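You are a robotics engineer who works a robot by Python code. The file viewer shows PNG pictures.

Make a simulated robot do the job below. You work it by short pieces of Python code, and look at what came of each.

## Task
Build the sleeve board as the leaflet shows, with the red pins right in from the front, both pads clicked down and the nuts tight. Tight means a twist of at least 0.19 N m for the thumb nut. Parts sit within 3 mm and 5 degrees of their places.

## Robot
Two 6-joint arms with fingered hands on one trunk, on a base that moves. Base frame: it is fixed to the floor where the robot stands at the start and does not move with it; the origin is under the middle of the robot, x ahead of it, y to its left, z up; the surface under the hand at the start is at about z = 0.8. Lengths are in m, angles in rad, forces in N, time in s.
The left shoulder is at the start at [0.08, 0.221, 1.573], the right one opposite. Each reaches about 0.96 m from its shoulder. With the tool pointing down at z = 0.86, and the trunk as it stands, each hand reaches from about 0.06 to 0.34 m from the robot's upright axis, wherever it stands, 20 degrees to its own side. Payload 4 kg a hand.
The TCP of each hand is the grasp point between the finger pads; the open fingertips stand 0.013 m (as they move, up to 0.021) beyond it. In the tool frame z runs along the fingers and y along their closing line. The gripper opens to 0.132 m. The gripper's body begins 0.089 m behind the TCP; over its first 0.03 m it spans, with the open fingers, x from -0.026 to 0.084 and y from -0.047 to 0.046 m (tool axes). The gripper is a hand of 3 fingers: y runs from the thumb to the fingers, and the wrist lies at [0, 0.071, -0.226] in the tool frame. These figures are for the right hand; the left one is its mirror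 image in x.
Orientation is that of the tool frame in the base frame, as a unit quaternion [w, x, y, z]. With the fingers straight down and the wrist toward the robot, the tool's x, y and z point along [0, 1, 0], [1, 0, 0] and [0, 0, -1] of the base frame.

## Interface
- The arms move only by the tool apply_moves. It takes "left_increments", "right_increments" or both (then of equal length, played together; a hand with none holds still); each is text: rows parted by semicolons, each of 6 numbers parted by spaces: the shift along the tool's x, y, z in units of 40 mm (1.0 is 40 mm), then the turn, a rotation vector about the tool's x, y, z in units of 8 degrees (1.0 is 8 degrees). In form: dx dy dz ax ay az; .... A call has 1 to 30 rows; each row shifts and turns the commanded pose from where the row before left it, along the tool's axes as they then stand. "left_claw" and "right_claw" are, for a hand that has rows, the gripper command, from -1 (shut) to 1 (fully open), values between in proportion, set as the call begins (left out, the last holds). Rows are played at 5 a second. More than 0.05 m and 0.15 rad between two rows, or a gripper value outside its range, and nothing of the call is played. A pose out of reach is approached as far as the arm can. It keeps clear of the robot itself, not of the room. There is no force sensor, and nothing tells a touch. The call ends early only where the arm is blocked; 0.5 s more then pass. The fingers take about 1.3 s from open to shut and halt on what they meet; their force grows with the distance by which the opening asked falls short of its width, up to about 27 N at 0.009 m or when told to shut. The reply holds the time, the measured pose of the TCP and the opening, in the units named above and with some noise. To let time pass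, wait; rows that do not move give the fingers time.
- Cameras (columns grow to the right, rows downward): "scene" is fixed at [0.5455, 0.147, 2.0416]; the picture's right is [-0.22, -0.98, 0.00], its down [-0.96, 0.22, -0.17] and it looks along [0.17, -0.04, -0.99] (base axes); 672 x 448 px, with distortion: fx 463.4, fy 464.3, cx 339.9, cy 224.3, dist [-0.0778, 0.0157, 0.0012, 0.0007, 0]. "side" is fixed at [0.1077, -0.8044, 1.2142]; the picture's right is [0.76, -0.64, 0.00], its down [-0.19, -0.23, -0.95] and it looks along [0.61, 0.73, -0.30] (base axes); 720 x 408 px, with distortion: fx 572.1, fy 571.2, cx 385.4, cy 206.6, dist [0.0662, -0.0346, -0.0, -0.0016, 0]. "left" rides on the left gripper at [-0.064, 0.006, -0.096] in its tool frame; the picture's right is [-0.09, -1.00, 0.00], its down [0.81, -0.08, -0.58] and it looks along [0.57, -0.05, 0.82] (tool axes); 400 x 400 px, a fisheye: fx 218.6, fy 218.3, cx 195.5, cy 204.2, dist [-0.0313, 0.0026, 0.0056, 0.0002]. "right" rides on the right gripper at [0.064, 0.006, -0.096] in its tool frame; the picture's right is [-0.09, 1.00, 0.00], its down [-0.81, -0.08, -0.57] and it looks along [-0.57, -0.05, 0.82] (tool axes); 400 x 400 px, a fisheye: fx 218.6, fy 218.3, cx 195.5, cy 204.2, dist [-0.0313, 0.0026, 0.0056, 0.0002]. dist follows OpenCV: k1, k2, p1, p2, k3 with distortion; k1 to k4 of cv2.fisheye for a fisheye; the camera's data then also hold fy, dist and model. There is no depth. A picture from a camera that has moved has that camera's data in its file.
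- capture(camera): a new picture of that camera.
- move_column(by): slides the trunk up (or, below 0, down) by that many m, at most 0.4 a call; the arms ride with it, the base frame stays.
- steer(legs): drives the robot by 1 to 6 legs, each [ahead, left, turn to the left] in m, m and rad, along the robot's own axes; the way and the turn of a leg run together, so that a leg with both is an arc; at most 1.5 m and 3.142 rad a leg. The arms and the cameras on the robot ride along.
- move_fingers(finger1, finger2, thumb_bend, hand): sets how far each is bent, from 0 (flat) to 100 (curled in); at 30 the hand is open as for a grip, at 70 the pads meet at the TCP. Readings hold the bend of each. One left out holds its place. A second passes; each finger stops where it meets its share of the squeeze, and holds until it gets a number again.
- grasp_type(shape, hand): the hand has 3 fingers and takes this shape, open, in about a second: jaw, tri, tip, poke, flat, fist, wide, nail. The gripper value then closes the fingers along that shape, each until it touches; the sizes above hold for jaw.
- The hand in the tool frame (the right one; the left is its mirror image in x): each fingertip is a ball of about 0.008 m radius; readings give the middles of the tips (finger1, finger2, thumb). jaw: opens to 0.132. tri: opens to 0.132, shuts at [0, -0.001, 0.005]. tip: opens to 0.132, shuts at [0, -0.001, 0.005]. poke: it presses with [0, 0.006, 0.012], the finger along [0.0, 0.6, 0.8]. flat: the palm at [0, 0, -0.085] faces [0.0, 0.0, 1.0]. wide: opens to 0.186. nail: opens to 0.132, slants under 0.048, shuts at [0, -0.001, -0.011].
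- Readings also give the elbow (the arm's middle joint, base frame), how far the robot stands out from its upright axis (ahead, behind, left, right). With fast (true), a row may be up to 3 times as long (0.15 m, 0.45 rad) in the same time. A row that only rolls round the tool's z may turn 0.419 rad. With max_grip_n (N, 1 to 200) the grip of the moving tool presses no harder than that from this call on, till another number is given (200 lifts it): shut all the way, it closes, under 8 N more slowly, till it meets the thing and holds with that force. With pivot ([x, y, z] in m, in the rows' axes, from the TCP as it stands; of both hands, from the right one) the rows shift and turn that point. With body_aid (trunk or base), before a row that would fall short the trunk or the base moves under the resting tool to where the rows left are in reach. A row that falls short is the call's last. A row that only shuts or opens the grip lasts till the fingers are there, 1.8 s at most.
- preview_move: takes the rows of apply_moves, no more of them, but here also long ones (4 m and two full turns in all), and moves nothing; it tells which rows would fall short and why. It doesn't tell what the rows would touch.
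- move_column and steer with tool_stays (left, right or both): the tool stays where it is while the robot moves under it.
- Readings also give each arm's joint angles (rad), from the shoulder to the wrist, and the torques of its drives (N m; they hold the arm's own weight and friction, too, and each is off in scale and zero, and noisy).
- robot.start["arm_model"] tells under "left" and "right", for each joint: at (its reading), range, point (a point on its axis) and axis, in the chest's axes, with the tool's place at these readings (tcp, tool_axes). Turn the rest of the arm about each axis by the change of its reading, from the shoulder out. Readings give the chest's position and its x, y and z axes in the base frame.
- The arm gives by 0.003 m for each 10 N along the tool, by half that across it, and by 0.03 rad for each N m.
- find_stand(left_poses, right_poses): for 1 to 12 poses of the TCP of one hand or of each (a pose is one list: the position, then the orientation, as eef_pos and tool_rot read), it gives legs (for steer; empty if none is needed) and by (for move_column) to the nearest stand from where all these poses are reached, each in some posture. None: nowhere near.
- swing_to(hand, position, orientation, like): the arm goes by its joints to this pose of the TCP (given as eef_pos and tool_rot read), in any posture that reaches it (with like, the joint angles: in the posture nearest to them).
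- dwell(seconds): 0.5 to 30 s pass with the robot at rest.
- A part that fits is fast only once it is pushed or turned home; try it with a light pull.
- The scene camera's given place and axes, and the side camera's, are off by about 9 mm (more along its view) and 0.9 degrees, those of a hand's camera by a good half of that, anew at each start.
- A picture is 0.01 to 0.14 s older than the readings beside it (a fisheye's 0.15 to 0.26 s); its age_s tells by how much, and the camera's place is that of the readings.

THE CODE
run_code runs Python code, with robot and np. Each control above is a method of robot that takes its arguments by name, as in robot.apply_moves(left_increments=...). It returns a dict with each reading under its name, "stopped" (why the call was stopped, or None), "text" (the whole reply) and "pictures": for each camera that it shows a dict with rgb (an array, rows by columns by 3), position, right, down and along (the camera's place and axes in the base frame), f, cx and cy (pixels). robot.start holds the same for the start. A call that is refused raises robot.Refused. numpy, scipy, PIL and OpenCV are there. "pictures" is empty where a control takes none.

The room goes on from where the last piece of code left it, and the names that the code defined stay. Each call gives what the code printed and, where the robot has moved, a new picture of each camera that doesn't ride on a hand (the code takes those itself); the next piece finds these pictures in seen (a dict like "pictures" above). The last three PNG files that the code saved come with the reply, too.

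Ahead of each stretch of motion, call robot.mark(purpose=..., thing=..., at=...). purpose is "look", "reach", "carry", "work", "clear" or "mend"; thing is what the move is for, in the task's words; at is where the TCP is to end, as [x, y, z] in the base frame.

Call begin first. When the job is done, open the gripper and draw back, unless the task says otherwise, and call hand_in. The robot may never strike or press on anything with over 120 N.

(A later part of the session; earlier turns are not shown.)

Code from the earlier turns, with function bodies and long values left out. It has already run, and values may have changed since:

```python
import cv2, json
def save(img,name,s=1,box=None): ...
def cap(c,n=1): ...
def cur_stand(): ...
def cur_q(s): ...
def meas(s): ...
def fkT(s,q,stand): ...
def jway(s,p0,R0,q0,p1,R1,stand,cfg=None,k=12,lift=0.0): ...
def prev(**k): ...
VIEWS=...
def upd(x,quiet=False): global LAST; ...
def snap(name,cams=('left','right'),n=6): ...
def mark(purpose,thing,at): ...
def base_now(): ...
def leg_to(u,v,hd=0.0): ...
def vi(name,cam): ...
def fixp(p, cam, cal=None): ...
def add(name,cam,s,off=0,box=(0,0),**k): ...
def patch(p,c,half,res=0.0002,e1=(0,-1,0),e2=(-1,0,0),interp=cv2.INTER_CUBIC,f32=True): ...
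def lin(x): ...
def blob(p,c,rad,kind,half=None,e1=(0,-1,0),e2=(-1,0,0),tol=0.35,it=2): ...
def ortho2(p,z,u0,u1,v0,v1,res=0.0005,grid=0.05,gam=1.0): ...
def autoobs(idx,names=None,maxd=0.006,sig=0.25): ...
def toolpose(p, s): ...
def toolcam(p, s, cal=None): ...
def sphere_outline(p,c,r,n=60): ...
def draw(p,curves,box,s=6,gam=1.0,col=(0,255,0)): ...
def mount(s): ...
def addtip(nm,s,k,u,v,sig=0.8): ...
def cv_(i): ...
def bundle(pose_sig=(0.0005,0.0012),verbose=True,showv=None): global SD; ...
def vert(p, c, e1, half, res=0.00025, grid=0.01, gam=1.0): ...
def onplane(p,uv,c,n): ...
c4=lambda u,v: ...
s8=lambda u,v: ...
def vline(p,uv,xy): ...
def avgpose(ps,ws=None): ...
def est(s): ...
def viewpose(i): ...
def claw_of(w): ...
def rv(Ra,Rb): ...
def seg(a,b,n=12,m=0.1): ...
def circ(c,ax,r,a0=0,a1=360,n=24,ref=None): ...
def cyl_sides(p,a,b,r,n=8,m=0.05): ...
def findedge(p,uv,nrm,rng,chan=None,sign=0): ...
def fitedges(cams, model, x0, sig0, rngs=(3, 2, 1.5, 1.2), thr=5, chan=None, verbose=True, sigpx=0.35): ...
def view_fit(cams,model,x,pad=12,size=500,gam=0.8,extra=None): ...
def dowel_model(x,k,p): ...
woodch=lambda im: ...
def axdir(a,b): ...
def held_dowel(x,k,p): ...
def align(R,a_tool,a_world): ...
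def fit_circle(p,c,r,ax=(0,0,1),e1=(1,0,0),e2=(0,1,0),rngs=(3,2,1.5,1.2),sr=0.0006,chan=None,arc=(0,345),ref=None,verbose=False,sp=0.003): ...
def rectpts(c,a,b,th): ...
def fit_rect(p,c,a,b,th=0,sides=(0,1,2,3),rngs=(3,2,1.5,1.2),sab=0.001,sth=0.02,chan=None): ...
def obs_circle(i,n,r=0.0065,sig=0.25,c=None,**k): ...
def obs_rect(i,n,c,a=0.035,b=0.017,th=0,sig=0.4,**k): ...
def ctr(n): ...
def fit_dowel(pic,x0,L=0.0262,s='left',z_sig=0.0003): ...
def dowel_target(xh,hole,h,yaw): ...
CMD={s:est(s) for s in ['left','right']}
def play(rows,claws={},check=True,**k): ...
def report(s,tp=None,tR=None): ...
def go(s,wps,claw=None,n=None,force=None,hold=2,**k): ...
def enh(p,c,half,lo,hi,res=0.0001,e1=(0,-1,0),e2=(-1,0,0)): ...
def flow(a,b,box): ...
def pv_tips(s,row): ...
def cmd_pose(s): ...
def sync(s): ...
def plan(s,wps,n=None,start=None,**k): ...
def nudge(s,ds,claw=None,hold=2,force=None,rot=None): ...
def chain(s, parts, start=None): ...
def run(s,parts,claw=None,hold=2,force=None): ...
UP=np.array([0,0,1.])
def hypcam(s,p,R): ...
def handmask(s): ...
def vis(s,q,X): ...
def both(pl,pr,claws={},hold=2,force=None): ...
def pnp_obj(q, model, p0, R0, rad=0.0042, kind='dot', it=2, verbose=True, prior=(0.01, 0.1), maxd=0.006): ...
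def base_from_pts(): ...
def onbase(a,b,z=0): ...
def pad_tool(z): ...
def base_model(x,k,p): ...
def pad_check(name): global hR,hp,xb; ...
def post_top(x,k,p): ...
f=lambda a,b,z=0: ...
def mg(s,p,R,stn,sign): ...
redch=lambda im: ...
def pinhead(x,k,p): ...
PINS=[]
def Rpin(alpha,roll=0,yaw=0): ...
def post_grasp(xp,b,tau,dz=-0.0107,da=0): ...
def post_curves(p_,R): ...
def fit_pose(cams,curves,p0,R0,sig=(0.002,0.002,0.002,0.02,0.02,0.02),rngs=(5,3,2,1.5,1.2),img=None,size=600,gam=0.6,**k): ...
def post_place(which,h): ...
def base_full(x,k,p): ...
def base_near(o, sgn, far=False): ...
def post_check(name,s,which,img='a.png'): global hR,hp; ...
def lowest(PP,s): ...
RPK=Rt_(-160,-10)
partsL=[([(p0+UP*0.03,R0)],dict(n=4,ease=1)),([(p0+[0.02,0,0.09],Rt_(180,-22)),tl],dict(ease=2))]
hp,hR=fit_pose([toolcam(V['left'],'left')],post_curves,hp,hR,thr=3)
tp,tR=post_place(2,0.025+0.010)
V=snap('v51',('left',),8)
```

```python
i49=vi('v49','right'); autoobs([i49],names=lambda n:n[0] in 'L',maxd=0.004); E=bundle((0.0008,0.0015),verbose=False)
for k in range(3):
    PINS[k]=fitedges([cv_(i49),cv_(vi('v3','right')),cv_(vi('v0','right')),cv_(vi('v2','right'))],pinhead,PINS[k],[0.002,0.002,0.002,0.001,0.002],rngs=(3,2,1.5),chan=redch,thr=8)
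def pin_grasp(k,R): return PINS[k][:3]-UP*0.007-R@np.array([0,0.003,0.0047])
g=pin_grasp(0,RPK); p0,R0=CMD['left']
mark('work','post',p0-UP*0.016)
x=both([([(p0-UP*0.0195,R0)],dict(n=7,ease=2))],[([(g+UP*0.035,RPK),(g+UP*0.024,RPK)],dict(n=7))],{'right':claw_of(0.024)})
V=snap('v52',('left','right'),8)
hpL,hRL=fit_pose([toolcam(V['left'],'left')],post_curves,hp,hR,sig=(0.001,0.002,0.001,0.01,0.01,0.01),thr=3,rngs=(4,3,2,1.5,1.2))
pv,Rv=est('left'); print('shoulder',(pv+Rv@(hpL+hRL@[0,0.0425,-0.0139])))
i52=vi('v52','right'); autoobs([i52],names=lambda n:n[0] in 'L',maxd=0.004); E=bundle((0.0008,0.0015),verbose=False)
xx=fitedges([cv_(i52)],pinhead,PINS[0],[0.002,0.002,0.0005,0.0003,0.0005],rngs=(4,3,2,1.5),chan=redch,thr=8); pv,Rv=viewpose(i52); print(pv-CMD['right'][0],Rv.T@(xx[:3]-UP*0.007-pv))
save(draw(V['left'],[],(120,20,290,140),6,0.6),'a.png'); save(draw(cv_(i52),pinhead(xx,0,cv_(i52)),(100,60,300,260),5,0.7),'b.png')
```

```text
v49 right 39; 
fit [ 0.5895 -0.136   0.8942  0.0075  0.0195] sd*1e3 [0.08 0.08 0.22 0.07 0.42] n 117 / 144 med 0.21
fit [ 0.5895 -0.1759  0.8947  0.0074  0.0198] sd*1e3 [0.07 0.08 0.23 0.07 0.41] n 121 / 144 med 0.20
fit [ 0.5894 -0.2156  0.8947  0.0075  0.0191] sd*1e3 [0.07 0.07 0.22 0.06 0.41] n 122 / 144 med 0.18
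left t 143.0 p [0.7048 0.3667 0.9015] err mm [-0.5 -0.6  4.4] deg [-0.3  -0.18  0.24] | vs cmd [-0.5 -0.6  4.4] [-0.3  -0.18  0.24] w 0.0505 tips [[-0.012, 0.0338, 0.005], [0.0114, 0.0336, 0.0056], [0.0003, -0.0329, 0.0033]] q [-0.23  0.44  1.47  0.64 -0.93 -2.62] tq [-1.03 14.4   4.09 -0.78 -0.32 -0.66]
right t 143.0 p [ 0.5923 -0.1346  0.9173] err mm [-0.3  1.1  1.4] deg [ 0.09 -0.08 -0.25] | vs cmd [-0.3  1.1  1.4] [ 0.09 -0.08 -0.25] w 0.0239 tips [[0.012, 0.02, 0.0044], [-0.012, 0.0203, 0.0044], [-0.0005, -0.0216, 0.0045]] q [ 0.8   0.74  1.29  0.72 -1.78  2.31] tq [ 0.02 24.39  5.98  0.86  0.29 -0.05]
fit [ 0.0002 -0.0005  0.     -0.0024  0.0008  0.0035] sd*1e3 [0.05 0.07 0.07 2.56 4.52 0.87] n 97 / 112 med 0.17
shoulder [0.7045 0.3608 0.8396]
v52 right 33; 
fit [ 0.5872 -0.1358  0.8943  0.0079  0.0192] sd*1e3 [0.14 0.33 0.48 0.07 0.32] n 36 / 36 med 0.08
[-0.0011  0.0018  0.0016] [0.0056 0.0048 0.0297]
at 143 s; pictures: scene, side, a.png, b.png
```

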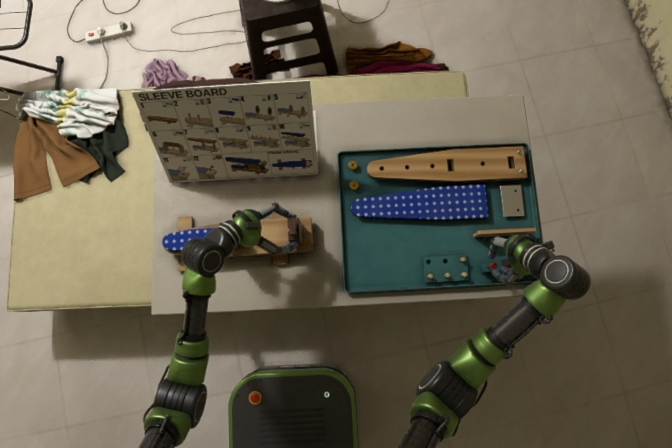

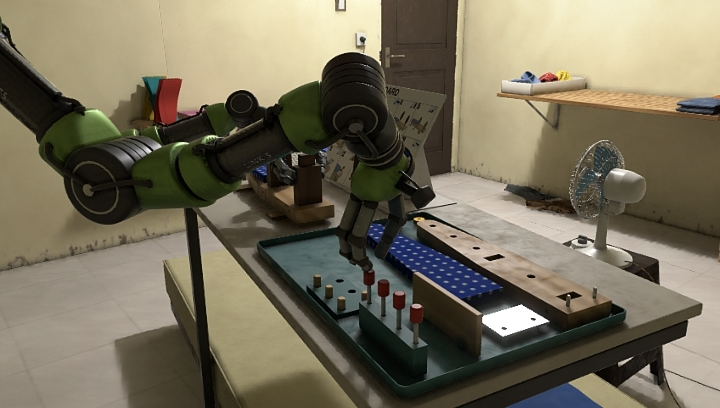

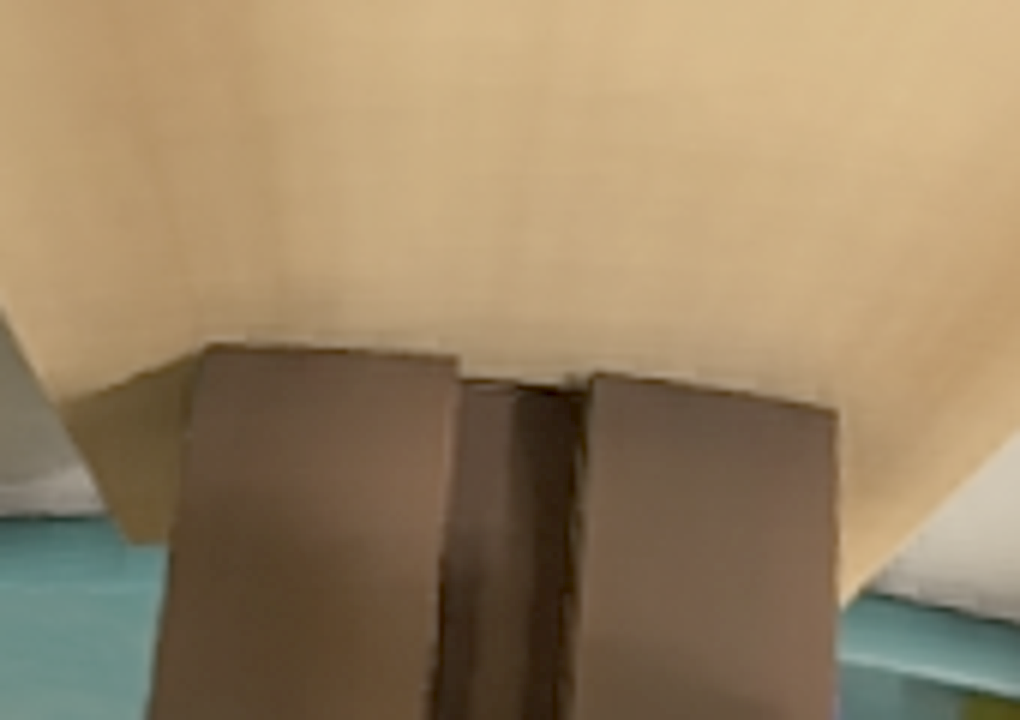

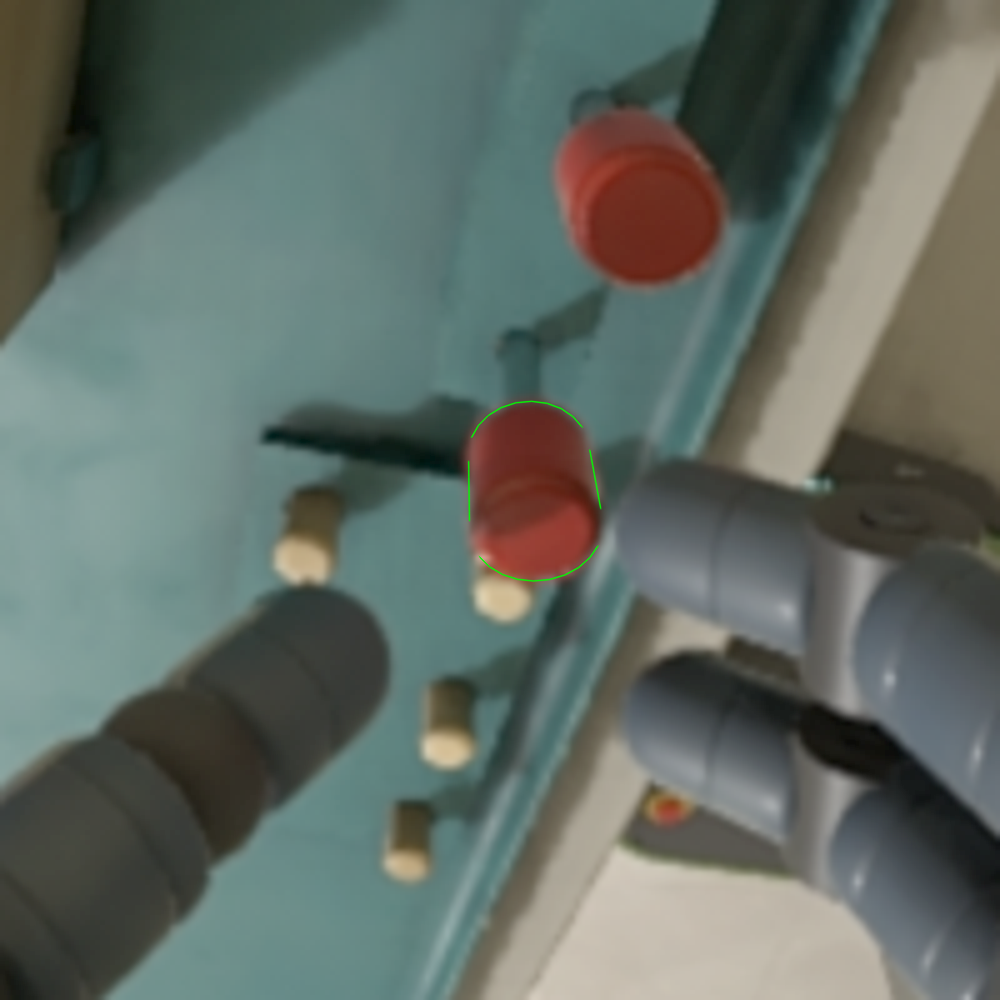

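```python
import inspect
import dis
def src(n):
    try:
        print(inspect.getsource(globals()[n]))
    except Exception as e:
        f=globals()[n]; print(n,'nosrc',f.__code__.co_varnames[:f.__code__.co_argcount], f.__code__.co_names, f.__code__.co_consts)
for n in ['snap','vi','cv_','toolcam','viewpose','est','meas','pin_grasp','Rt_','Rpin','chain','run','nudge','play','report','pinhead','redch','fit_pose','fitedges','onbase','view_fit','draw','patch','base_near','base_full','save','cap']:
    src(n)
```

```text
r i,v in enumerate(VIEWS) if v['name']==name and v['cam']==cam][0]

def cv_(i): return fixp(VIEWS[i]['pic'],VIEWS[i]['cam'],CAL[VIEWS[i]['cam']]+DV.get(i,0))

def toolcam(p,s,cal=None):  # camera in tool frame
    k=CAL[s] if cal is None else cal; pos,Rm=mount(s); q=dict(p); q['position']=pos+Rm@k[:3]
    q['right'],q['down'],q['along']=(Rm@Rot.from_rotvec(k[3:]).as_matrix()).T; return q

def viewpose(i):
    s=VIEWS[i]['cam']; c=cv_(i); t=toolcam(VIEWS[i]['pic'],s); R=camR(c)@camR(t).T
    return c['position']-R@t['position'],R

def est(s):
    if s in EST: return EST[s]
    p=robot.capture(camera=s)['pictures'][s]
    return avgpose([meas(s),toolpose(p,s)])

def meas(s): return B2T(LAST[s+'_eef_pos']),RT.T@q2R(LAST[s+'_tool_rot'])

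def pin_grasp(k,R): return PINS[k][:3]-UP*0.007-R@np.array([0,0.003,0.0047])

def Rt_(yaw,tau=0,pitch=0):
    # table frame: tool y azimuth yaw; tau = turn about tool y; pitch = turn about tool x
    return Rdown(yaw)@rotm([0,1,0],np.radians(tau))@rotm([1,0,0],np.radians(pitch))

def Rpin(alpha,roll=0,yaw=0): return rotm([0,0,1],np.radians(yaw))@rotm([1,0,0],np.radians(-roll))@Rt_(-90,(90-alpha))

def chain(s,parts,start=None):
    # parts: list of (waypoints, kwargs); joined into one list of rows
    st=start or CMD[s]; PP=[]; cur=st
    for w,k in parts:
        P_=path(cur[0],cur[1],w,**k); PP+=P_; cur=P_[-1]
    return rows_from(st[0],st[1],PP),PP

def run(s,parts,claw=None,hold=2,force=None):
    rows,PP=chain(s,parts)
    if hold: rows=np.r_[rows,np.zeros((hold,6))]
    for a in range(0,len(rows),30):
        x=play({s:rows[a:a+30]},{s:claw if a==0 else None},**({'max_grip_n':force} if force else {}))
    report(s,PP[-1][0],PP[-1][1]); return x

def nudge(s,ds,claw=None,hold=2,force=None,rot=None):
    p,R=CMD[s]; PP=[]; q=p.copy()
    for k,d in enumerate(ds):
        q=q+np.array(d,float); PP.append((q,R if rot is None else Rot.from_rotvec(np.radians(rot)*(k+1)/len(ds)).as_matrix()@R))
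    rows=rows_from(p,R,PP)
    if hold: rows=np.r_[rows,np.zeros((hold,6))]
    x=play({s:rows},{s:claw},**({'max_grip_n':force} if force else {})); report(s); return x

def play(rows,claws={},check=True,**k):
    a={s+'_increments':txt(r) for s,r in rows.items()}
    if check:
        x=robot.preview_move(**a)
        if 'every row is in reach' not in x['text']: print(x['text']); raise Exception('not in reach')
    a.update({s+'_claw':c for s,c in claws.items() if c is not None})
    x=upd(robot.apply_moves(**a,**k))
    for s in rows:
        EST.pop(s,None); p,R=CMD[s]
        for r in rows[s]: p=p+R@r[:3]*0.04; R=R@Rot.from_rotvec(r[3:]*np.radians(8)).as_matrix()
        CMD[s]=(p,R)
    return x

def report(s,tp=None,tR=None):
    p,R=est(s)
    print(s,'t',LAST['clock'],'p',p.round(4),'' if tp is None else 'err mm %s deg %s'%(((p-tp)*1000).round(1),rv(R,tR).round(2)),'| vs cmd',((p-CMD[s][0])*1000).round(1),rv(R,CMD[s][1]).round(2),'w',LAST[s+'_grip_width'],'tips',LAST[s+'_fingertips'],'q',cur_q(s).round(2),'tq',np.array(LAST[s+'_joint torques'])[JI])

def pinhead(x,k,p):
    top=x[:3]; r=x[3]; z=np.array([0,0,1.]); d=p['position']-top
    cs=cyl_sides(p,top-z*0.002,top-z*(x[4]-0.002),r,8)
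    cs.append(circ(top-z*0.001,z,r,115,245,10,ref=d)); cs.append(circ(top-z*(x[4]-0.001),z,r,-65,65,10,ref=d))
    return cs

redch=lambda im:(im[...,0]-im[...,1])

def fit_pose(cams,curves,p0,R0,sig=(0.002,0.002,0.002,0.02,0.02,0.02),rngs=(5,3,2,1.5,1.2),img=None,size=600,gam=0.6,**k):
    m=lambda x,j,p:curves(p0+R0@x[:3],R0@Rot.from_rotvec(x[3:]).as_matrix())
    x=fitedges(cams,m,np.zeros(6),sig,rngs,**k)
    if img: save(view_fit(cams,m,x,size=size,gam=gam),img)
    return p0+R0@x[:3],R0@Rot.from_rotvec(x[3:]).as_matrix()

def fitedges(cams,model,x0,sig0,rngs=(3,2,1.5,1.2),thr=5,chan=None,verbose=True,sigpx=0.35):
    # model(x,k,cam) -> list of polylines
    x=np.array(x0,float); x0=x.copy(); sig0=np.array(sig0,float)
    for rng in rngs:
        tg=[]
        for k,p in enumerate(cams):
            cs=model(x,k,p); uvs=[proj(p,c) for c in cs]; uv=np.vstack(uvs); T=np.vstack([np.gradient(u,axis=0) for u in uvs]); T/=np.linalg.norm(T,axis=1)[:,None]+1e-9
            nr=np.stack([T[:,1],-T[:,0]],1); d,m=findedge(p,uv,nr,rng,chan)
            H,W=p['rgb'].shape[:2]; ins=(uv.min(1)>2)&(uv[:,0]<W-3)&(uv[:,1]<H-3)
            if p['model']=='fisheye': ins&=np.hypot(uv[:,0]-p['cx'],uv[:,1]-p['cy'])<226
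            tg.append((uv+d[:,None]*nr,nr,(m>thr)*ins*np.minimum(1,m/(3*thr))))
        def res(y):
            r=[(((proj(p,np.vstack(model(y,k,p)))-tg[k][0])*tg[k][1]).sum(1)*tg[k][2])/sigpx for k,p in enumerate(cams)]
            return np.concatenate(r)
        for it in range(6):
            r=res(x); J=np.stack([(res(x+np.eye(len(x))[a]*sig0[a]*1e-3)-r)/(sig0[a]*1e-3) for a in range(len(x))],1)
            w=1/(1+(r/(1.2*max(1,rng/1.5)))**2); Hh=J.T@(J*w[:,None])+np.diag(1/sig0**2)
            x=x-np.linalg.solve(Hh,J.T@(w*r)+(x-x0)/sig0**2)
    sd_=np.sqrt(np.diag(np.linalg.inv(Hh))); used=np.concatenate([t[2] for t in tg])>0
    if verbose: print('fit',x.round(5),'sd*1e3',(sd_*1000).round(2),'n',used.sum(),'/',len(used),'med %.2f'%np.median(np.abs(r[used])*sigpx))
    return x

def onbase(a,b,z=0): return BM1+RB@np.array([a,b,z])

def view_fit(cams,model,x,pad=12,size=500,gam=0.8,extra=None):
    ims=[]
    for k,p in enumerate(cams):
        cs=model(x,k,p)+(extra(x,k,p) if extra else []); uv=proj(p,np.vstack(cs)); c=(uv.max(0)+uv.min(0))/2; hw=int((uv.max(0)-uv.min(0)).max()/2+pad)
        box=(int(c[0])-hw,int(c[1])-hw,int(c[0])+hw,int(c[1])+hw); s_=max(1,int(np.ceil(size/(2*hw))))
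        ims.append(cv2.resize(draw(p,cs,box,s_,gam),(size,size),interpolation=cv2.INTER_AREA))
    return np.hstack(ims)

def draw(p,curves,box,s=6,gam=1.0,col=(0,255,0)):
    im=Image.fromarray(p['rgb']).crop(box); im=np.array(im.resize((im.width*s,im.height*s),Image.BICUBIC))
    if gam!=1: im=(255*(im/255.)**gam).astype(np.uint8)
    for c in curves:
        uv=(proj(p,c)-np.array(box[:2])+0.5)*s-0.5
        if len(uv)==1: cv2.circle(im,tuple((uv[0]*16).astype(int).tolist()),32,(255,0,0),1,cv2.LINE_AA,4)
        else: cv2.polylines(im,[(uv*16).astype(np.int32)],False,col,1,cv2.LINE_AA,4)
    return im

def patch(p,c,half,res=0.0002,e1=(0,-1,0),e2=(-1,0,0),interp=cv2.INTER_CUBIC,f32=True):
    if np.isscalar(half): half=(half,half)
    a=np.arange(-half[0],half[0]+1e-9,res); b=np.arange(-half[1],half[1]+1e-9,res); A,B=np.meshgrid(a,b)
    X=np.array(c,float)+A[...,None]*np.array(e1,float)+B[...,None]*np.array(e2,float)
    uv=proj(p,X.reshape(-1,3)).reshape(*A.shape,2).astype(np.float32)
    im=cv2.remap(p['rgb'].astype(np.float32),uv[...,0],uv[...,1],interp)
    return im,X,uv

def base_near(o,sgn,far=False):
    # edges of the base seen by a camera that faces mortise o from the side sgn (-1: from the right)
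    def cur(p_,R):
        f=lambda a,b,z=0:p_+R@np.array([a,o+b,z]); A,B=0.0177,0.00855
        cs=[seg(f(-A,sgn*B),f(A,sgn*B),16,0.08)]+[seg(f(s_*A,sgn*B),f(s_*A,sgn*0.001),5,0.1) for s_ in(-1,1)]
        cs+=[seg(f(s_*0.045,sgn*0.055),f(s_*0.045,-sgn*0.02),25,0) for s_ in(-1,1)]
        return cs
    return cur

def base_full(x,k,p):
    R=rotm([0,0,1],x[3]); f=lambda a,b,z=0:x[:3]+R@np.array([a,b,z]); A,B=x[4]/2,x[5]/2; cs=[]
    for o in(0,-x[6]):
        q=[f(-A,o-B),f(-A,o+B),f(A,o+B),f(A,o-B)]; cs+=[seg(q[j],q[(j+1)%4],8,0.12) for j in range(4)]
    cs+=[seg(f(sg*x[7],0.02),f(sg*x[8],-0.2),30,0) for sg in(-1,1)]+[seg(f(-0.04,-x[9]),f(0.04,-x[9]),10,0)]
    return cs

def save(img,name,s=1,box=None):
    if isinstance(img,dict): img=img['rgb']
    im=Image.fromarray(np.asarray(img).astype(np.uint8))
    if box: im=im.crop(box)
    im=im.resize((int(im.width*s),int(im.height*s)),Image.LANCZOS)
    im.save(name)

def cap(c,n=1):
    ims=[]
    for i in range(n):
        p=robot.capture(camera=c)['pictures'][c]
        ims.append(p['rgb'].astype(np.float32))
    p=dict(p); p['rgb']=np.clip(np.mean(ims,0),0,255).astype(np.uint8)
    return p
at 143 s; pictures: none, as the robot has not moved
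```

```python
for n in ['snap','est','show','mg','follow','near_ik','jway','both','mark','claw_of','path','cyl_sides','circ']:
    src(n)
sc=cap('scene',4); sd=cap('side',4)
save(sc,'a.png',2); save(sd,'b.png',2)
l=cap('left',3); r=cap('right',3)
save(np.hstack([l['rgb'],r['rgb']]),'c.png',2)
print(PINS, len(VIEWS))
```

```text
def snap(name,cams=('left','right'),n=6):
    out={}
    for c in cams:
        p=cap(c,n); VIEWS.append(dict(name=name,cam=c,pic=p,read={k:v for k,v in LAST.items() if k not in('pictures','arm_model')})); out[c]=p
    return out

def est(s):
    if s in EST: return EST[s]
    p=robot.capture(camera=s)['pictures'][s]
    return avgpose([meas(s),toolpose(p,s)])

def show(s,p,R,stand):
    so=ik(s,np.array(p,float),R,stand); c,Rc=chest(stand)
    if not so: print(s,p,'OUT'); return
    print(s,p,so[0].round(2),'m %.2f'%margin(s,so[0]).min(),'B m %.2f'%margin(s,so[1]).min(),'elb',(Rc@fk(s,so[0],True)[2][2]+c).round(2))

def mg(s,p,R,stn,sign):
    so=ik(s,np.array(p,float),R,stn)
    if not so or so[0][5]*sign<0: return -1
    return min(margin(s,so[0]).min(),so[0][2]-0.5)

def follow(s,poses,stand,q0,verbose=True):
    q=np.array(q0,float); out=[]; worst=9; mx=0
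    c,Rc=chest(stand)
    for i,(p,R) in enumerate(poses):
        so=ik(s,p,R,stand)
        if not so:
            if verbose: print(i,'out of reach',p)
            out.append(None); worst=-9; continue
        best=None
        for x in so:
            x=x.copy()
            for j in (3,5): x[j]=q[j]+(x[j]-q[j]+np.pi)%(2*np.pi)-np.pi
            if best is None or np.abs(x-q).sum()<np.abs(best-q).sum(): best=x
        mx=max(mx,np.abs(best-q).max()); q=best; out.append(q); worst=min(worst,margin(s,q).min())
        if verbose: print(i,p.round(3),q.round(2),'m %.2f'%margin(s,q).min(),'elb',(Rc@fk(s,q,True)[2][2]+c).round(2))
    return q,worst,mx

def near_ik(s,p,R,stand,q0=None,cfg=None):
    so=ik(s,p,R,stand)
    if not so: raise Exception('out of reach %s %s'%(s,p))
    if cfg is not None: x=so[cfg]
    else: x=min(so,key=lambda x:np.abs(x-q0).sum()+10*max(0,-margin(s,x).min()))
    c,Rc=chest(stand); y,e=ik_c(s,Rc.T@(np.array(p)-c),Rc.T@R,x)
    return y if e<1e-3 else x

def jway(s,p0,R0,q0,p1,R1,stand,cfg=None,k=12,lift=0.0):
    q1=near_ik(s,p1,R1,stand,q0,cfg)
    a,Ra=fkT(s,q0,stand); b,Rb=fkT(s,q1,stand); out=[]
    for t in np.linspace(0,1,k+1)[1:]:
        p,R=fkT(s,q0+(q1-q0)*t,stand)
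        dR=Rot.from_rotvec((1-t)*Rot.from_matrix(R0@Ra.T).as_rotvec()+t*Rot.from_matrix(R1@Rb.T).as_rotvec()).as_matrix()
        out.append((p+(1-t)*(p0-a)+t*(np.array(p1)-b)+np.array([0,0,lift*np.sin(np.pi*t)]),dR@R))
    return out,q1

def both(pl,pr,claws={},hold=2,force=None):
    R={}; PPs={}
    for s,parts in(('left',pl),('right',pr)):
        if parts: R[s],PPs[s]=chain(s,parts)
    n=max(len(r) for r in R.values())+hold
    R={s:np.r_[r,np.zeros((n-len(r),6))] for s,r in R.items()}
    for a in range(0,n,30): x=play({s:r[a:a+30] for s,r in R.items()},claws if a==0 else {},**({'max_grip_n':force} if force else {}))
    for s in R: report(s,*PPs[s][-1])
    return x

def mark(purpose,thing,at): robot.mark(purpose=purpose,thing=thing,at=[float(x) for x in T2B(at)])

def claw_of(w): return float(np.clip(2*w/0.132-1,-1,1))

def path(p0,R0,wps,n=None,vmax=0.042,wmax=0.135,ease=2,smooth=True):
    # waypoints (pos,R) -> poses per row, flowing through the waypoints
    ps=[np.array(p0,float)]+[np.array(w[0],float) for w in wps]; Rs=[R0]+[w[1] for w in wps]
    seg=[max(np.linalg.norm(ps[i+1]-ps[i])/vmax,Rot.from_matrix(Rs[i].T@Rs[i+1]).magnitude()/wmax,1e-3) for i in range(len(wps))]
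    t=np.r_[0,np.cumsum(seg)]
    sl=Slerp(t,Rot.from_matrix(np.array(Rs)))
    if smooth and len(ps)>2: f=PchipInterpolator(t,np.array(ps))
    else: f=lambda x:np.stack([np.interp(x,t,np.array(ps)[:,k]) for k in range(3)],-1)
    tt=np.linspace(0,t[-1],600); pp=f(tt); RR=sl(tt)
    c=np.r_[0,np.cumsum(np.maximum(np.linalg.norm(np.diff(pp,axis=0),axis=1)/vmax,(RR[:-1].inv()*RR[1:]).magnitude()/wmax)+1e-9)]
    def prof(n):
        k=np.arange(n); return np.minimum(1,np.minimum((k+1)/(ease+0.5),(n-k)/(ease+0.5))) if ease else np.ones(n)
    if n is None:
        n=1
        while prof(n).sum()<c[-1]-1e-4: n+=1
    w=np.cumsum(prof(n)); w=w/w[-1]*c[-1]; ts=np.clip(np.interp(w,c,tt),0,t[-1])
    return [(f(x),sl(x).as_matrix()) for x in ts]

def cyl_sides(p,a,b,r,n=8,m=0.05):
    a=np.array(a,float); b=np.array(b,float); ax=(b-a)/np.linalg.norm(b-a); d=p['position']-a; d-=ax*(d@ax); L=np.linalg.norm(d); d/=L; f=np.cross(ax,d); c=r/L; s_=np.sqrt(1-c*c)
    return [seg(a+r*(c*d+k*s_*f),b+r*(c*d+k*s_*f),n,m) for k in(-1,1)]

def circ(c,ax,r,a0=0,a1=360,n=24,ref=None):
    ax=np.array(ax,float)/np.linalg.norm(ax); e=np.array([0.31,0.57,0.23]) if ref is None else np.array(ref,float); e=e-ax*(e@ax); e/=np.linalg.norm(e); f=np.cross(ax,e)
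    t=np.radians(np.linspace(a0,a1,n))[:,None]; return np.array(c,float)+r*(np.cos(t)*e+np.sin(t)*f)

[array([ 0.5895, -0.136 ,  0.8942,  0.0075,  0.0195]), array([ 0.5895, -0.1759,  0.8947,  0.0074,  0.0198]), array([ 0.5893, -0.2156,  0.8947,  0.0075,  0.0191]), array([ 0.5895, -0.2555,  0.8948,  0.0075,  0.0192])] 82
at 143 s; pictures: a.png, b.png, c.png
```

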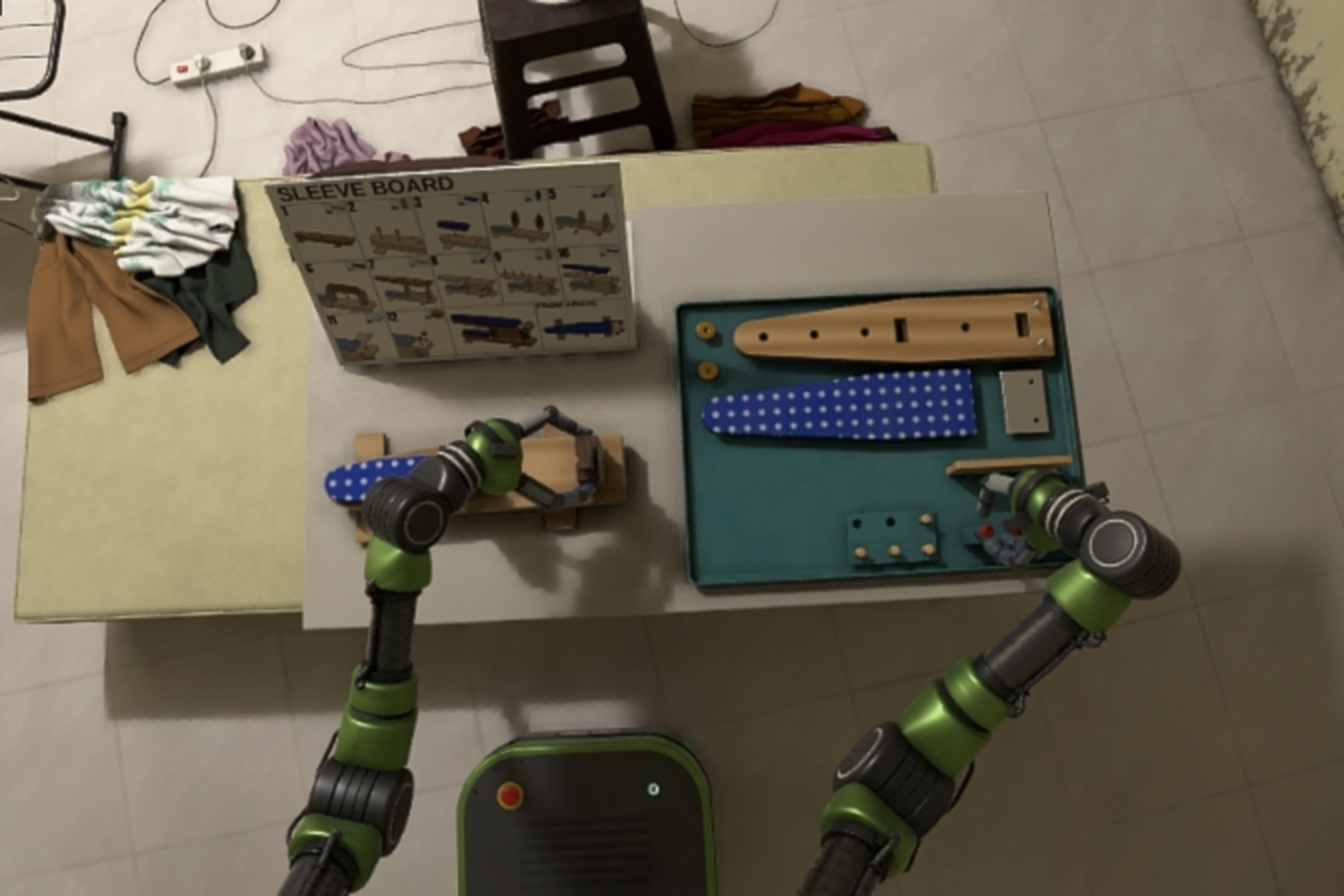

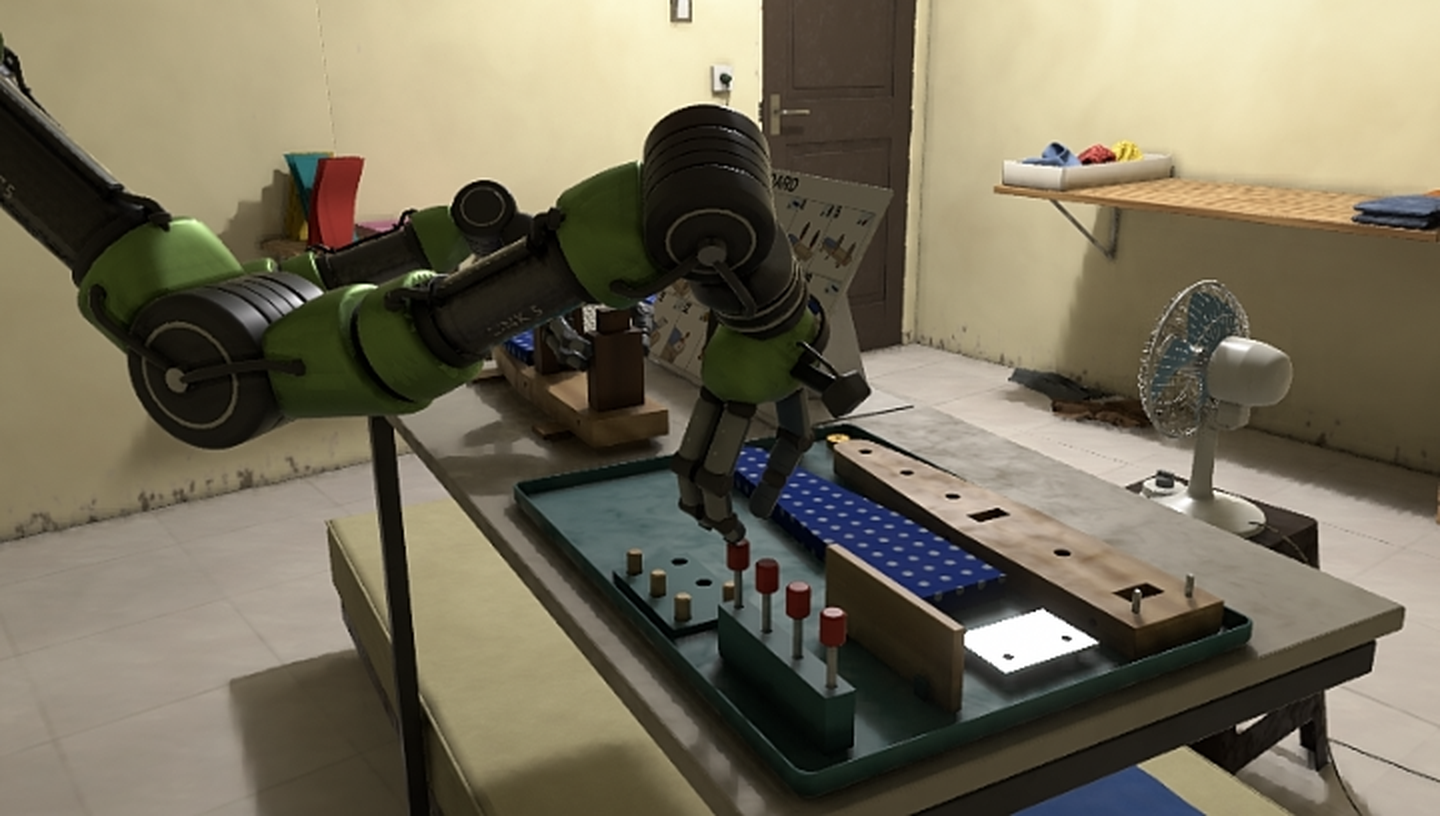

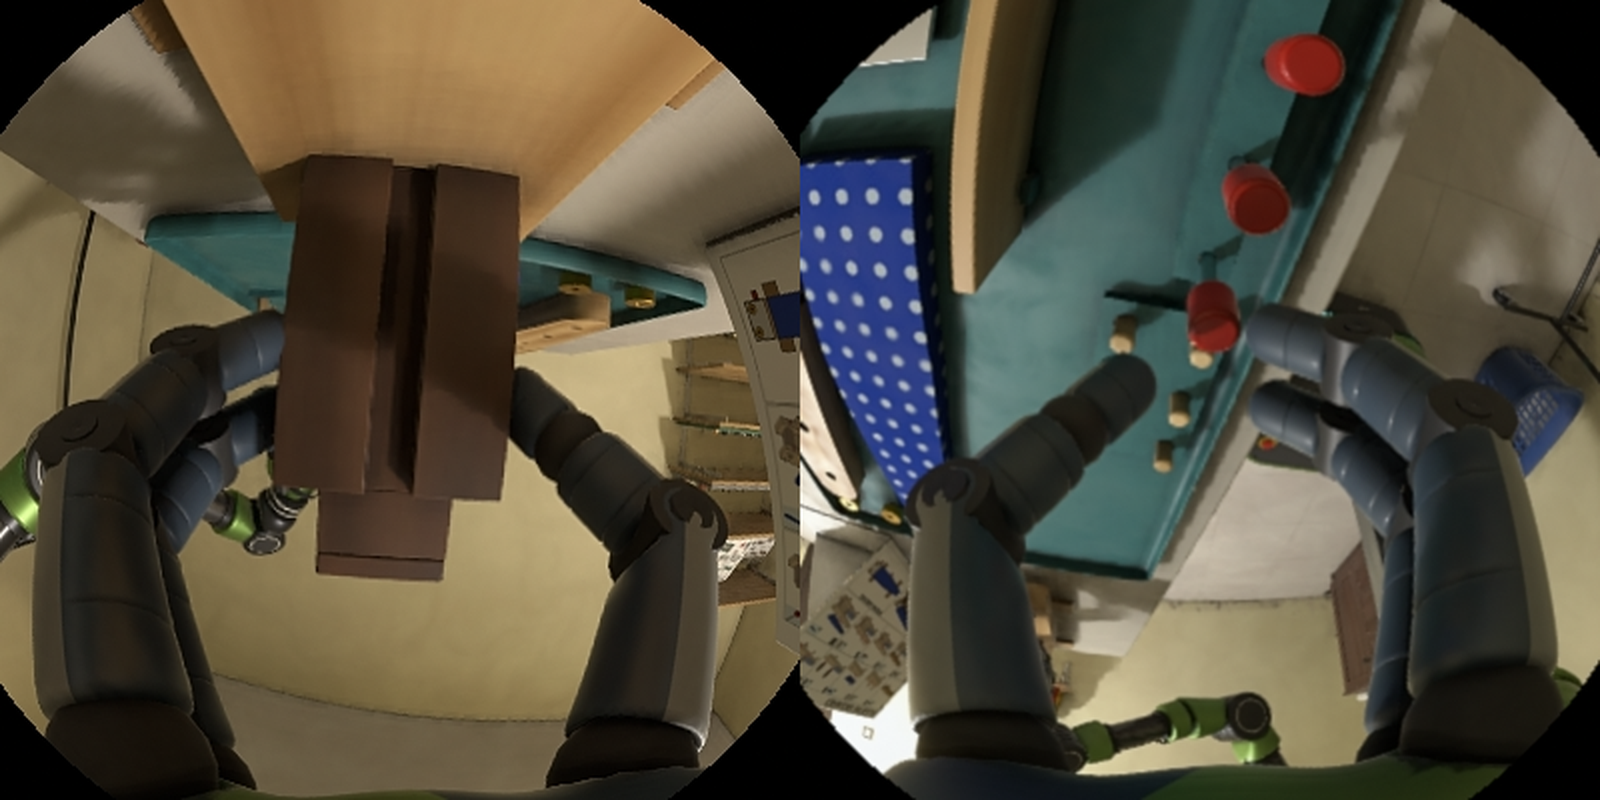

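```python
p,R=CMD['right']; tgt=p+np.array([-0.002,-0.0003,-0.024])
mark('reach','red pin',tgt)
run('right',[([(tgt,R)],dict(n=4,ease=1))])
snap('v53',('right',)); i=vi('v53','right'); c=cv_(i); pt,Rtl=viewpose(i)
x=fitedges([c],pinhead,np.array([0.5875,-0.136,0.8945,0.0075,0.0195]),[0.002,0.002,0.0004,0.0001,0.0003],rngs=(5,3,2,1.5),chan=redch)
print('grip pt in tool',(Rtl.T@(x[:3]-UP*0.007-pt)).round(4))
save(np.hstack([view_fit([c],pinhead,x,pad=50,size=800),cv2.resize(c['rgb'],(800,800),interpolation=cv2.INTER_CUBIC)]),'a.png')
```

```text
right t 144.3 p [ 0.5902 -0.1353  0.893 ] err mm [-0.4  0.7  1.1] deg [ 0.16 -0.14 -0.28] | vs cmd [-0.4  0.7  1.1] [ 0.16 -0.14 -0.28] w 0.0239 tips [[0.012, 0.02, 0.0044], [-0.012, 0.0203, 0.0044], [-0.0005, -0.0216, 0.0045]] q [ 0.81  0.72  1.27  0.71 -1.75  2.27] tq [-0.48 23.67  5.78  0.82  0.36 -0.1 ]
fit [ 0.5887 -0.1374  0.8945  0.0076  0.0193] sd*1e3 [0.11 0.32 0.36 0.05 0.2 ] n 36 / 36 med 0.13
grip pt in tool [0.0026 0.0019 0.0056]
at 144 s; pictures: scene, side, a.png
```

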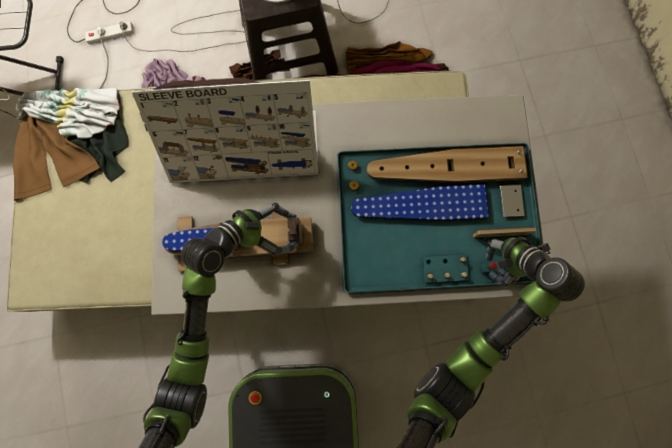

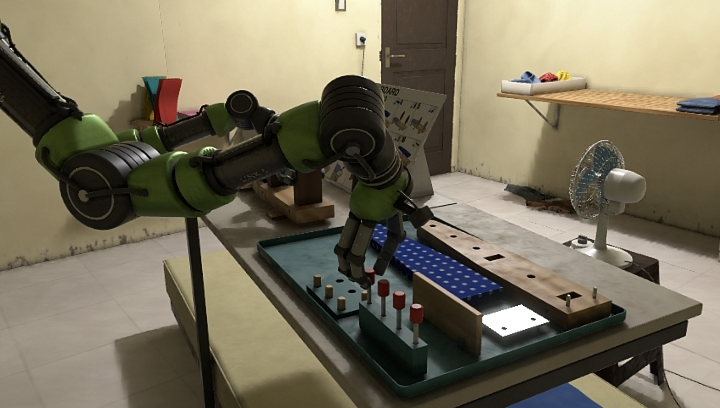

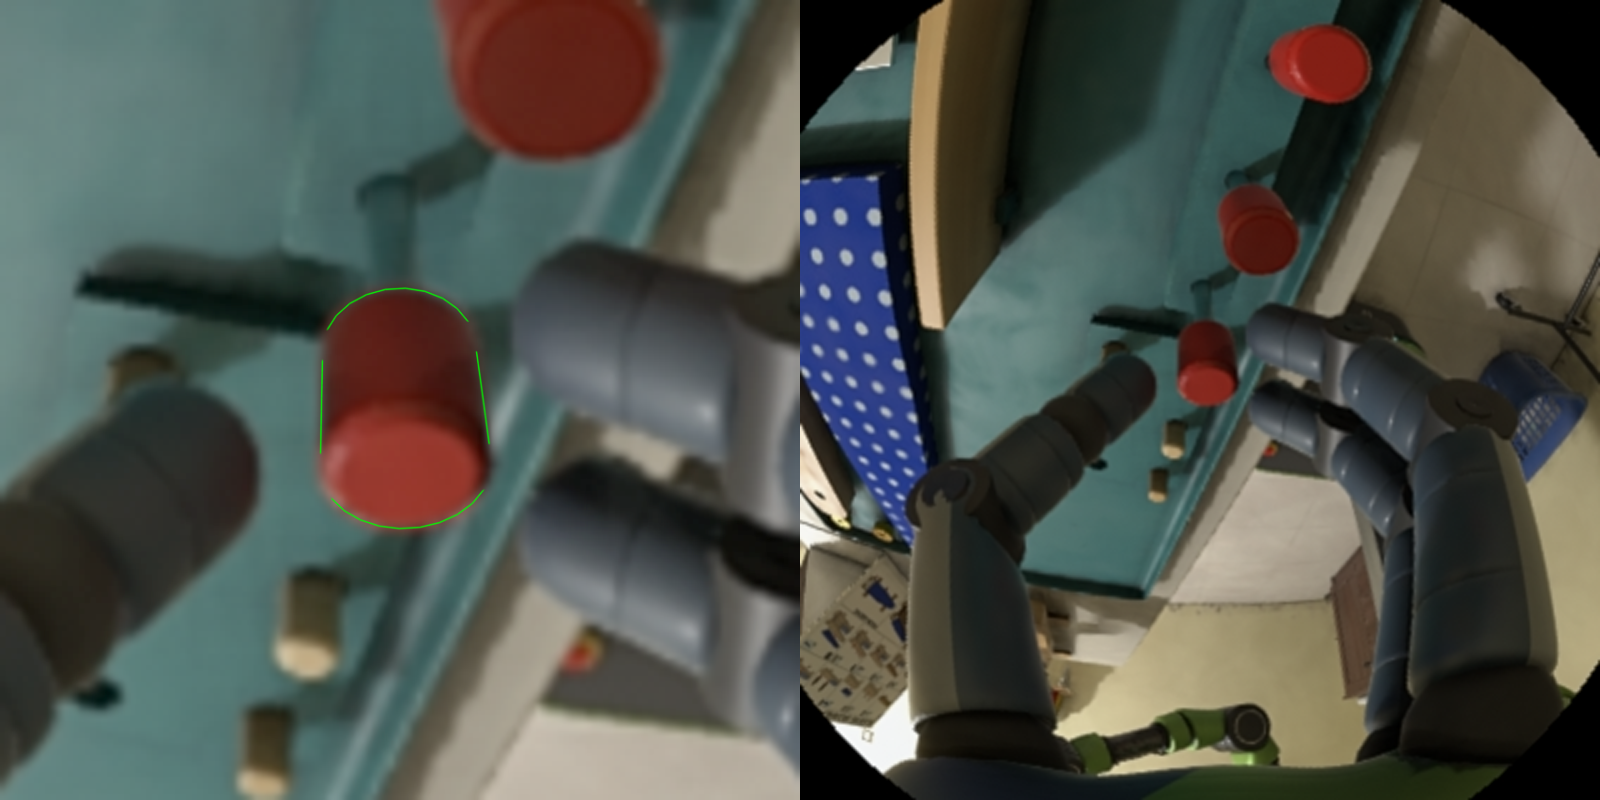

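```python
p,R=CMD['right']; d=R@np.array([0.0018,-0.0005,0.0]); d[2]=-0.0005
nudge('right',[d],claw=claw_of(0.003),hold=5,force=16)
snap('v54',('right',)); i=vi('v54','right'); c=cv_(i); pt,Rtl=viewpose(i)
x=fitedges([c],pinhead,np.array([0.5887,-0.137,0.8945,0.0075,0.0195]),[0.002,0.002,0.0004,0.0001,0.0003],rngs=(5,3,2,1.5),chan=redch)
print('grip pt in tool',(Rtl.T@(x[:3]-UP*0.007-pt)).round(4))
save(np.hstack([view_fit([c],pinhead,x,pad=50,size=800),cv2.resize(c['rgb'],(800,800),interpolation=cv2.INTER_CUBIC)]),'a.png')
```

```text
right t 145.9 p [ 0.5901 -0.1358  0.8924]  | vs cmd [-1.6  1.7  1. ] [ 0.01 -0.06 -0.25] w 0.009 tips [[0.0117, 0.0113, 0.0033], [-0.0119, 0.0108, 0.0042], [0.0003, -0.01, 0.0023]] q [ 0.81  0.72  1.26  0.71 -1.74  2.26] tq [-1.12 23.64  6.4   1.1   0.21  0.09]
fit [ 0.5857 -0.135   0.8951  0.0077  0.0199] sd*1e3 [0.15 0.35 0.36 0.07 0.25] n 22 / 36 med 0.26
grip pt in tool [-0.0014  0.0037  0.0055]
at 146 s; pictures: scene, side, a.png
```

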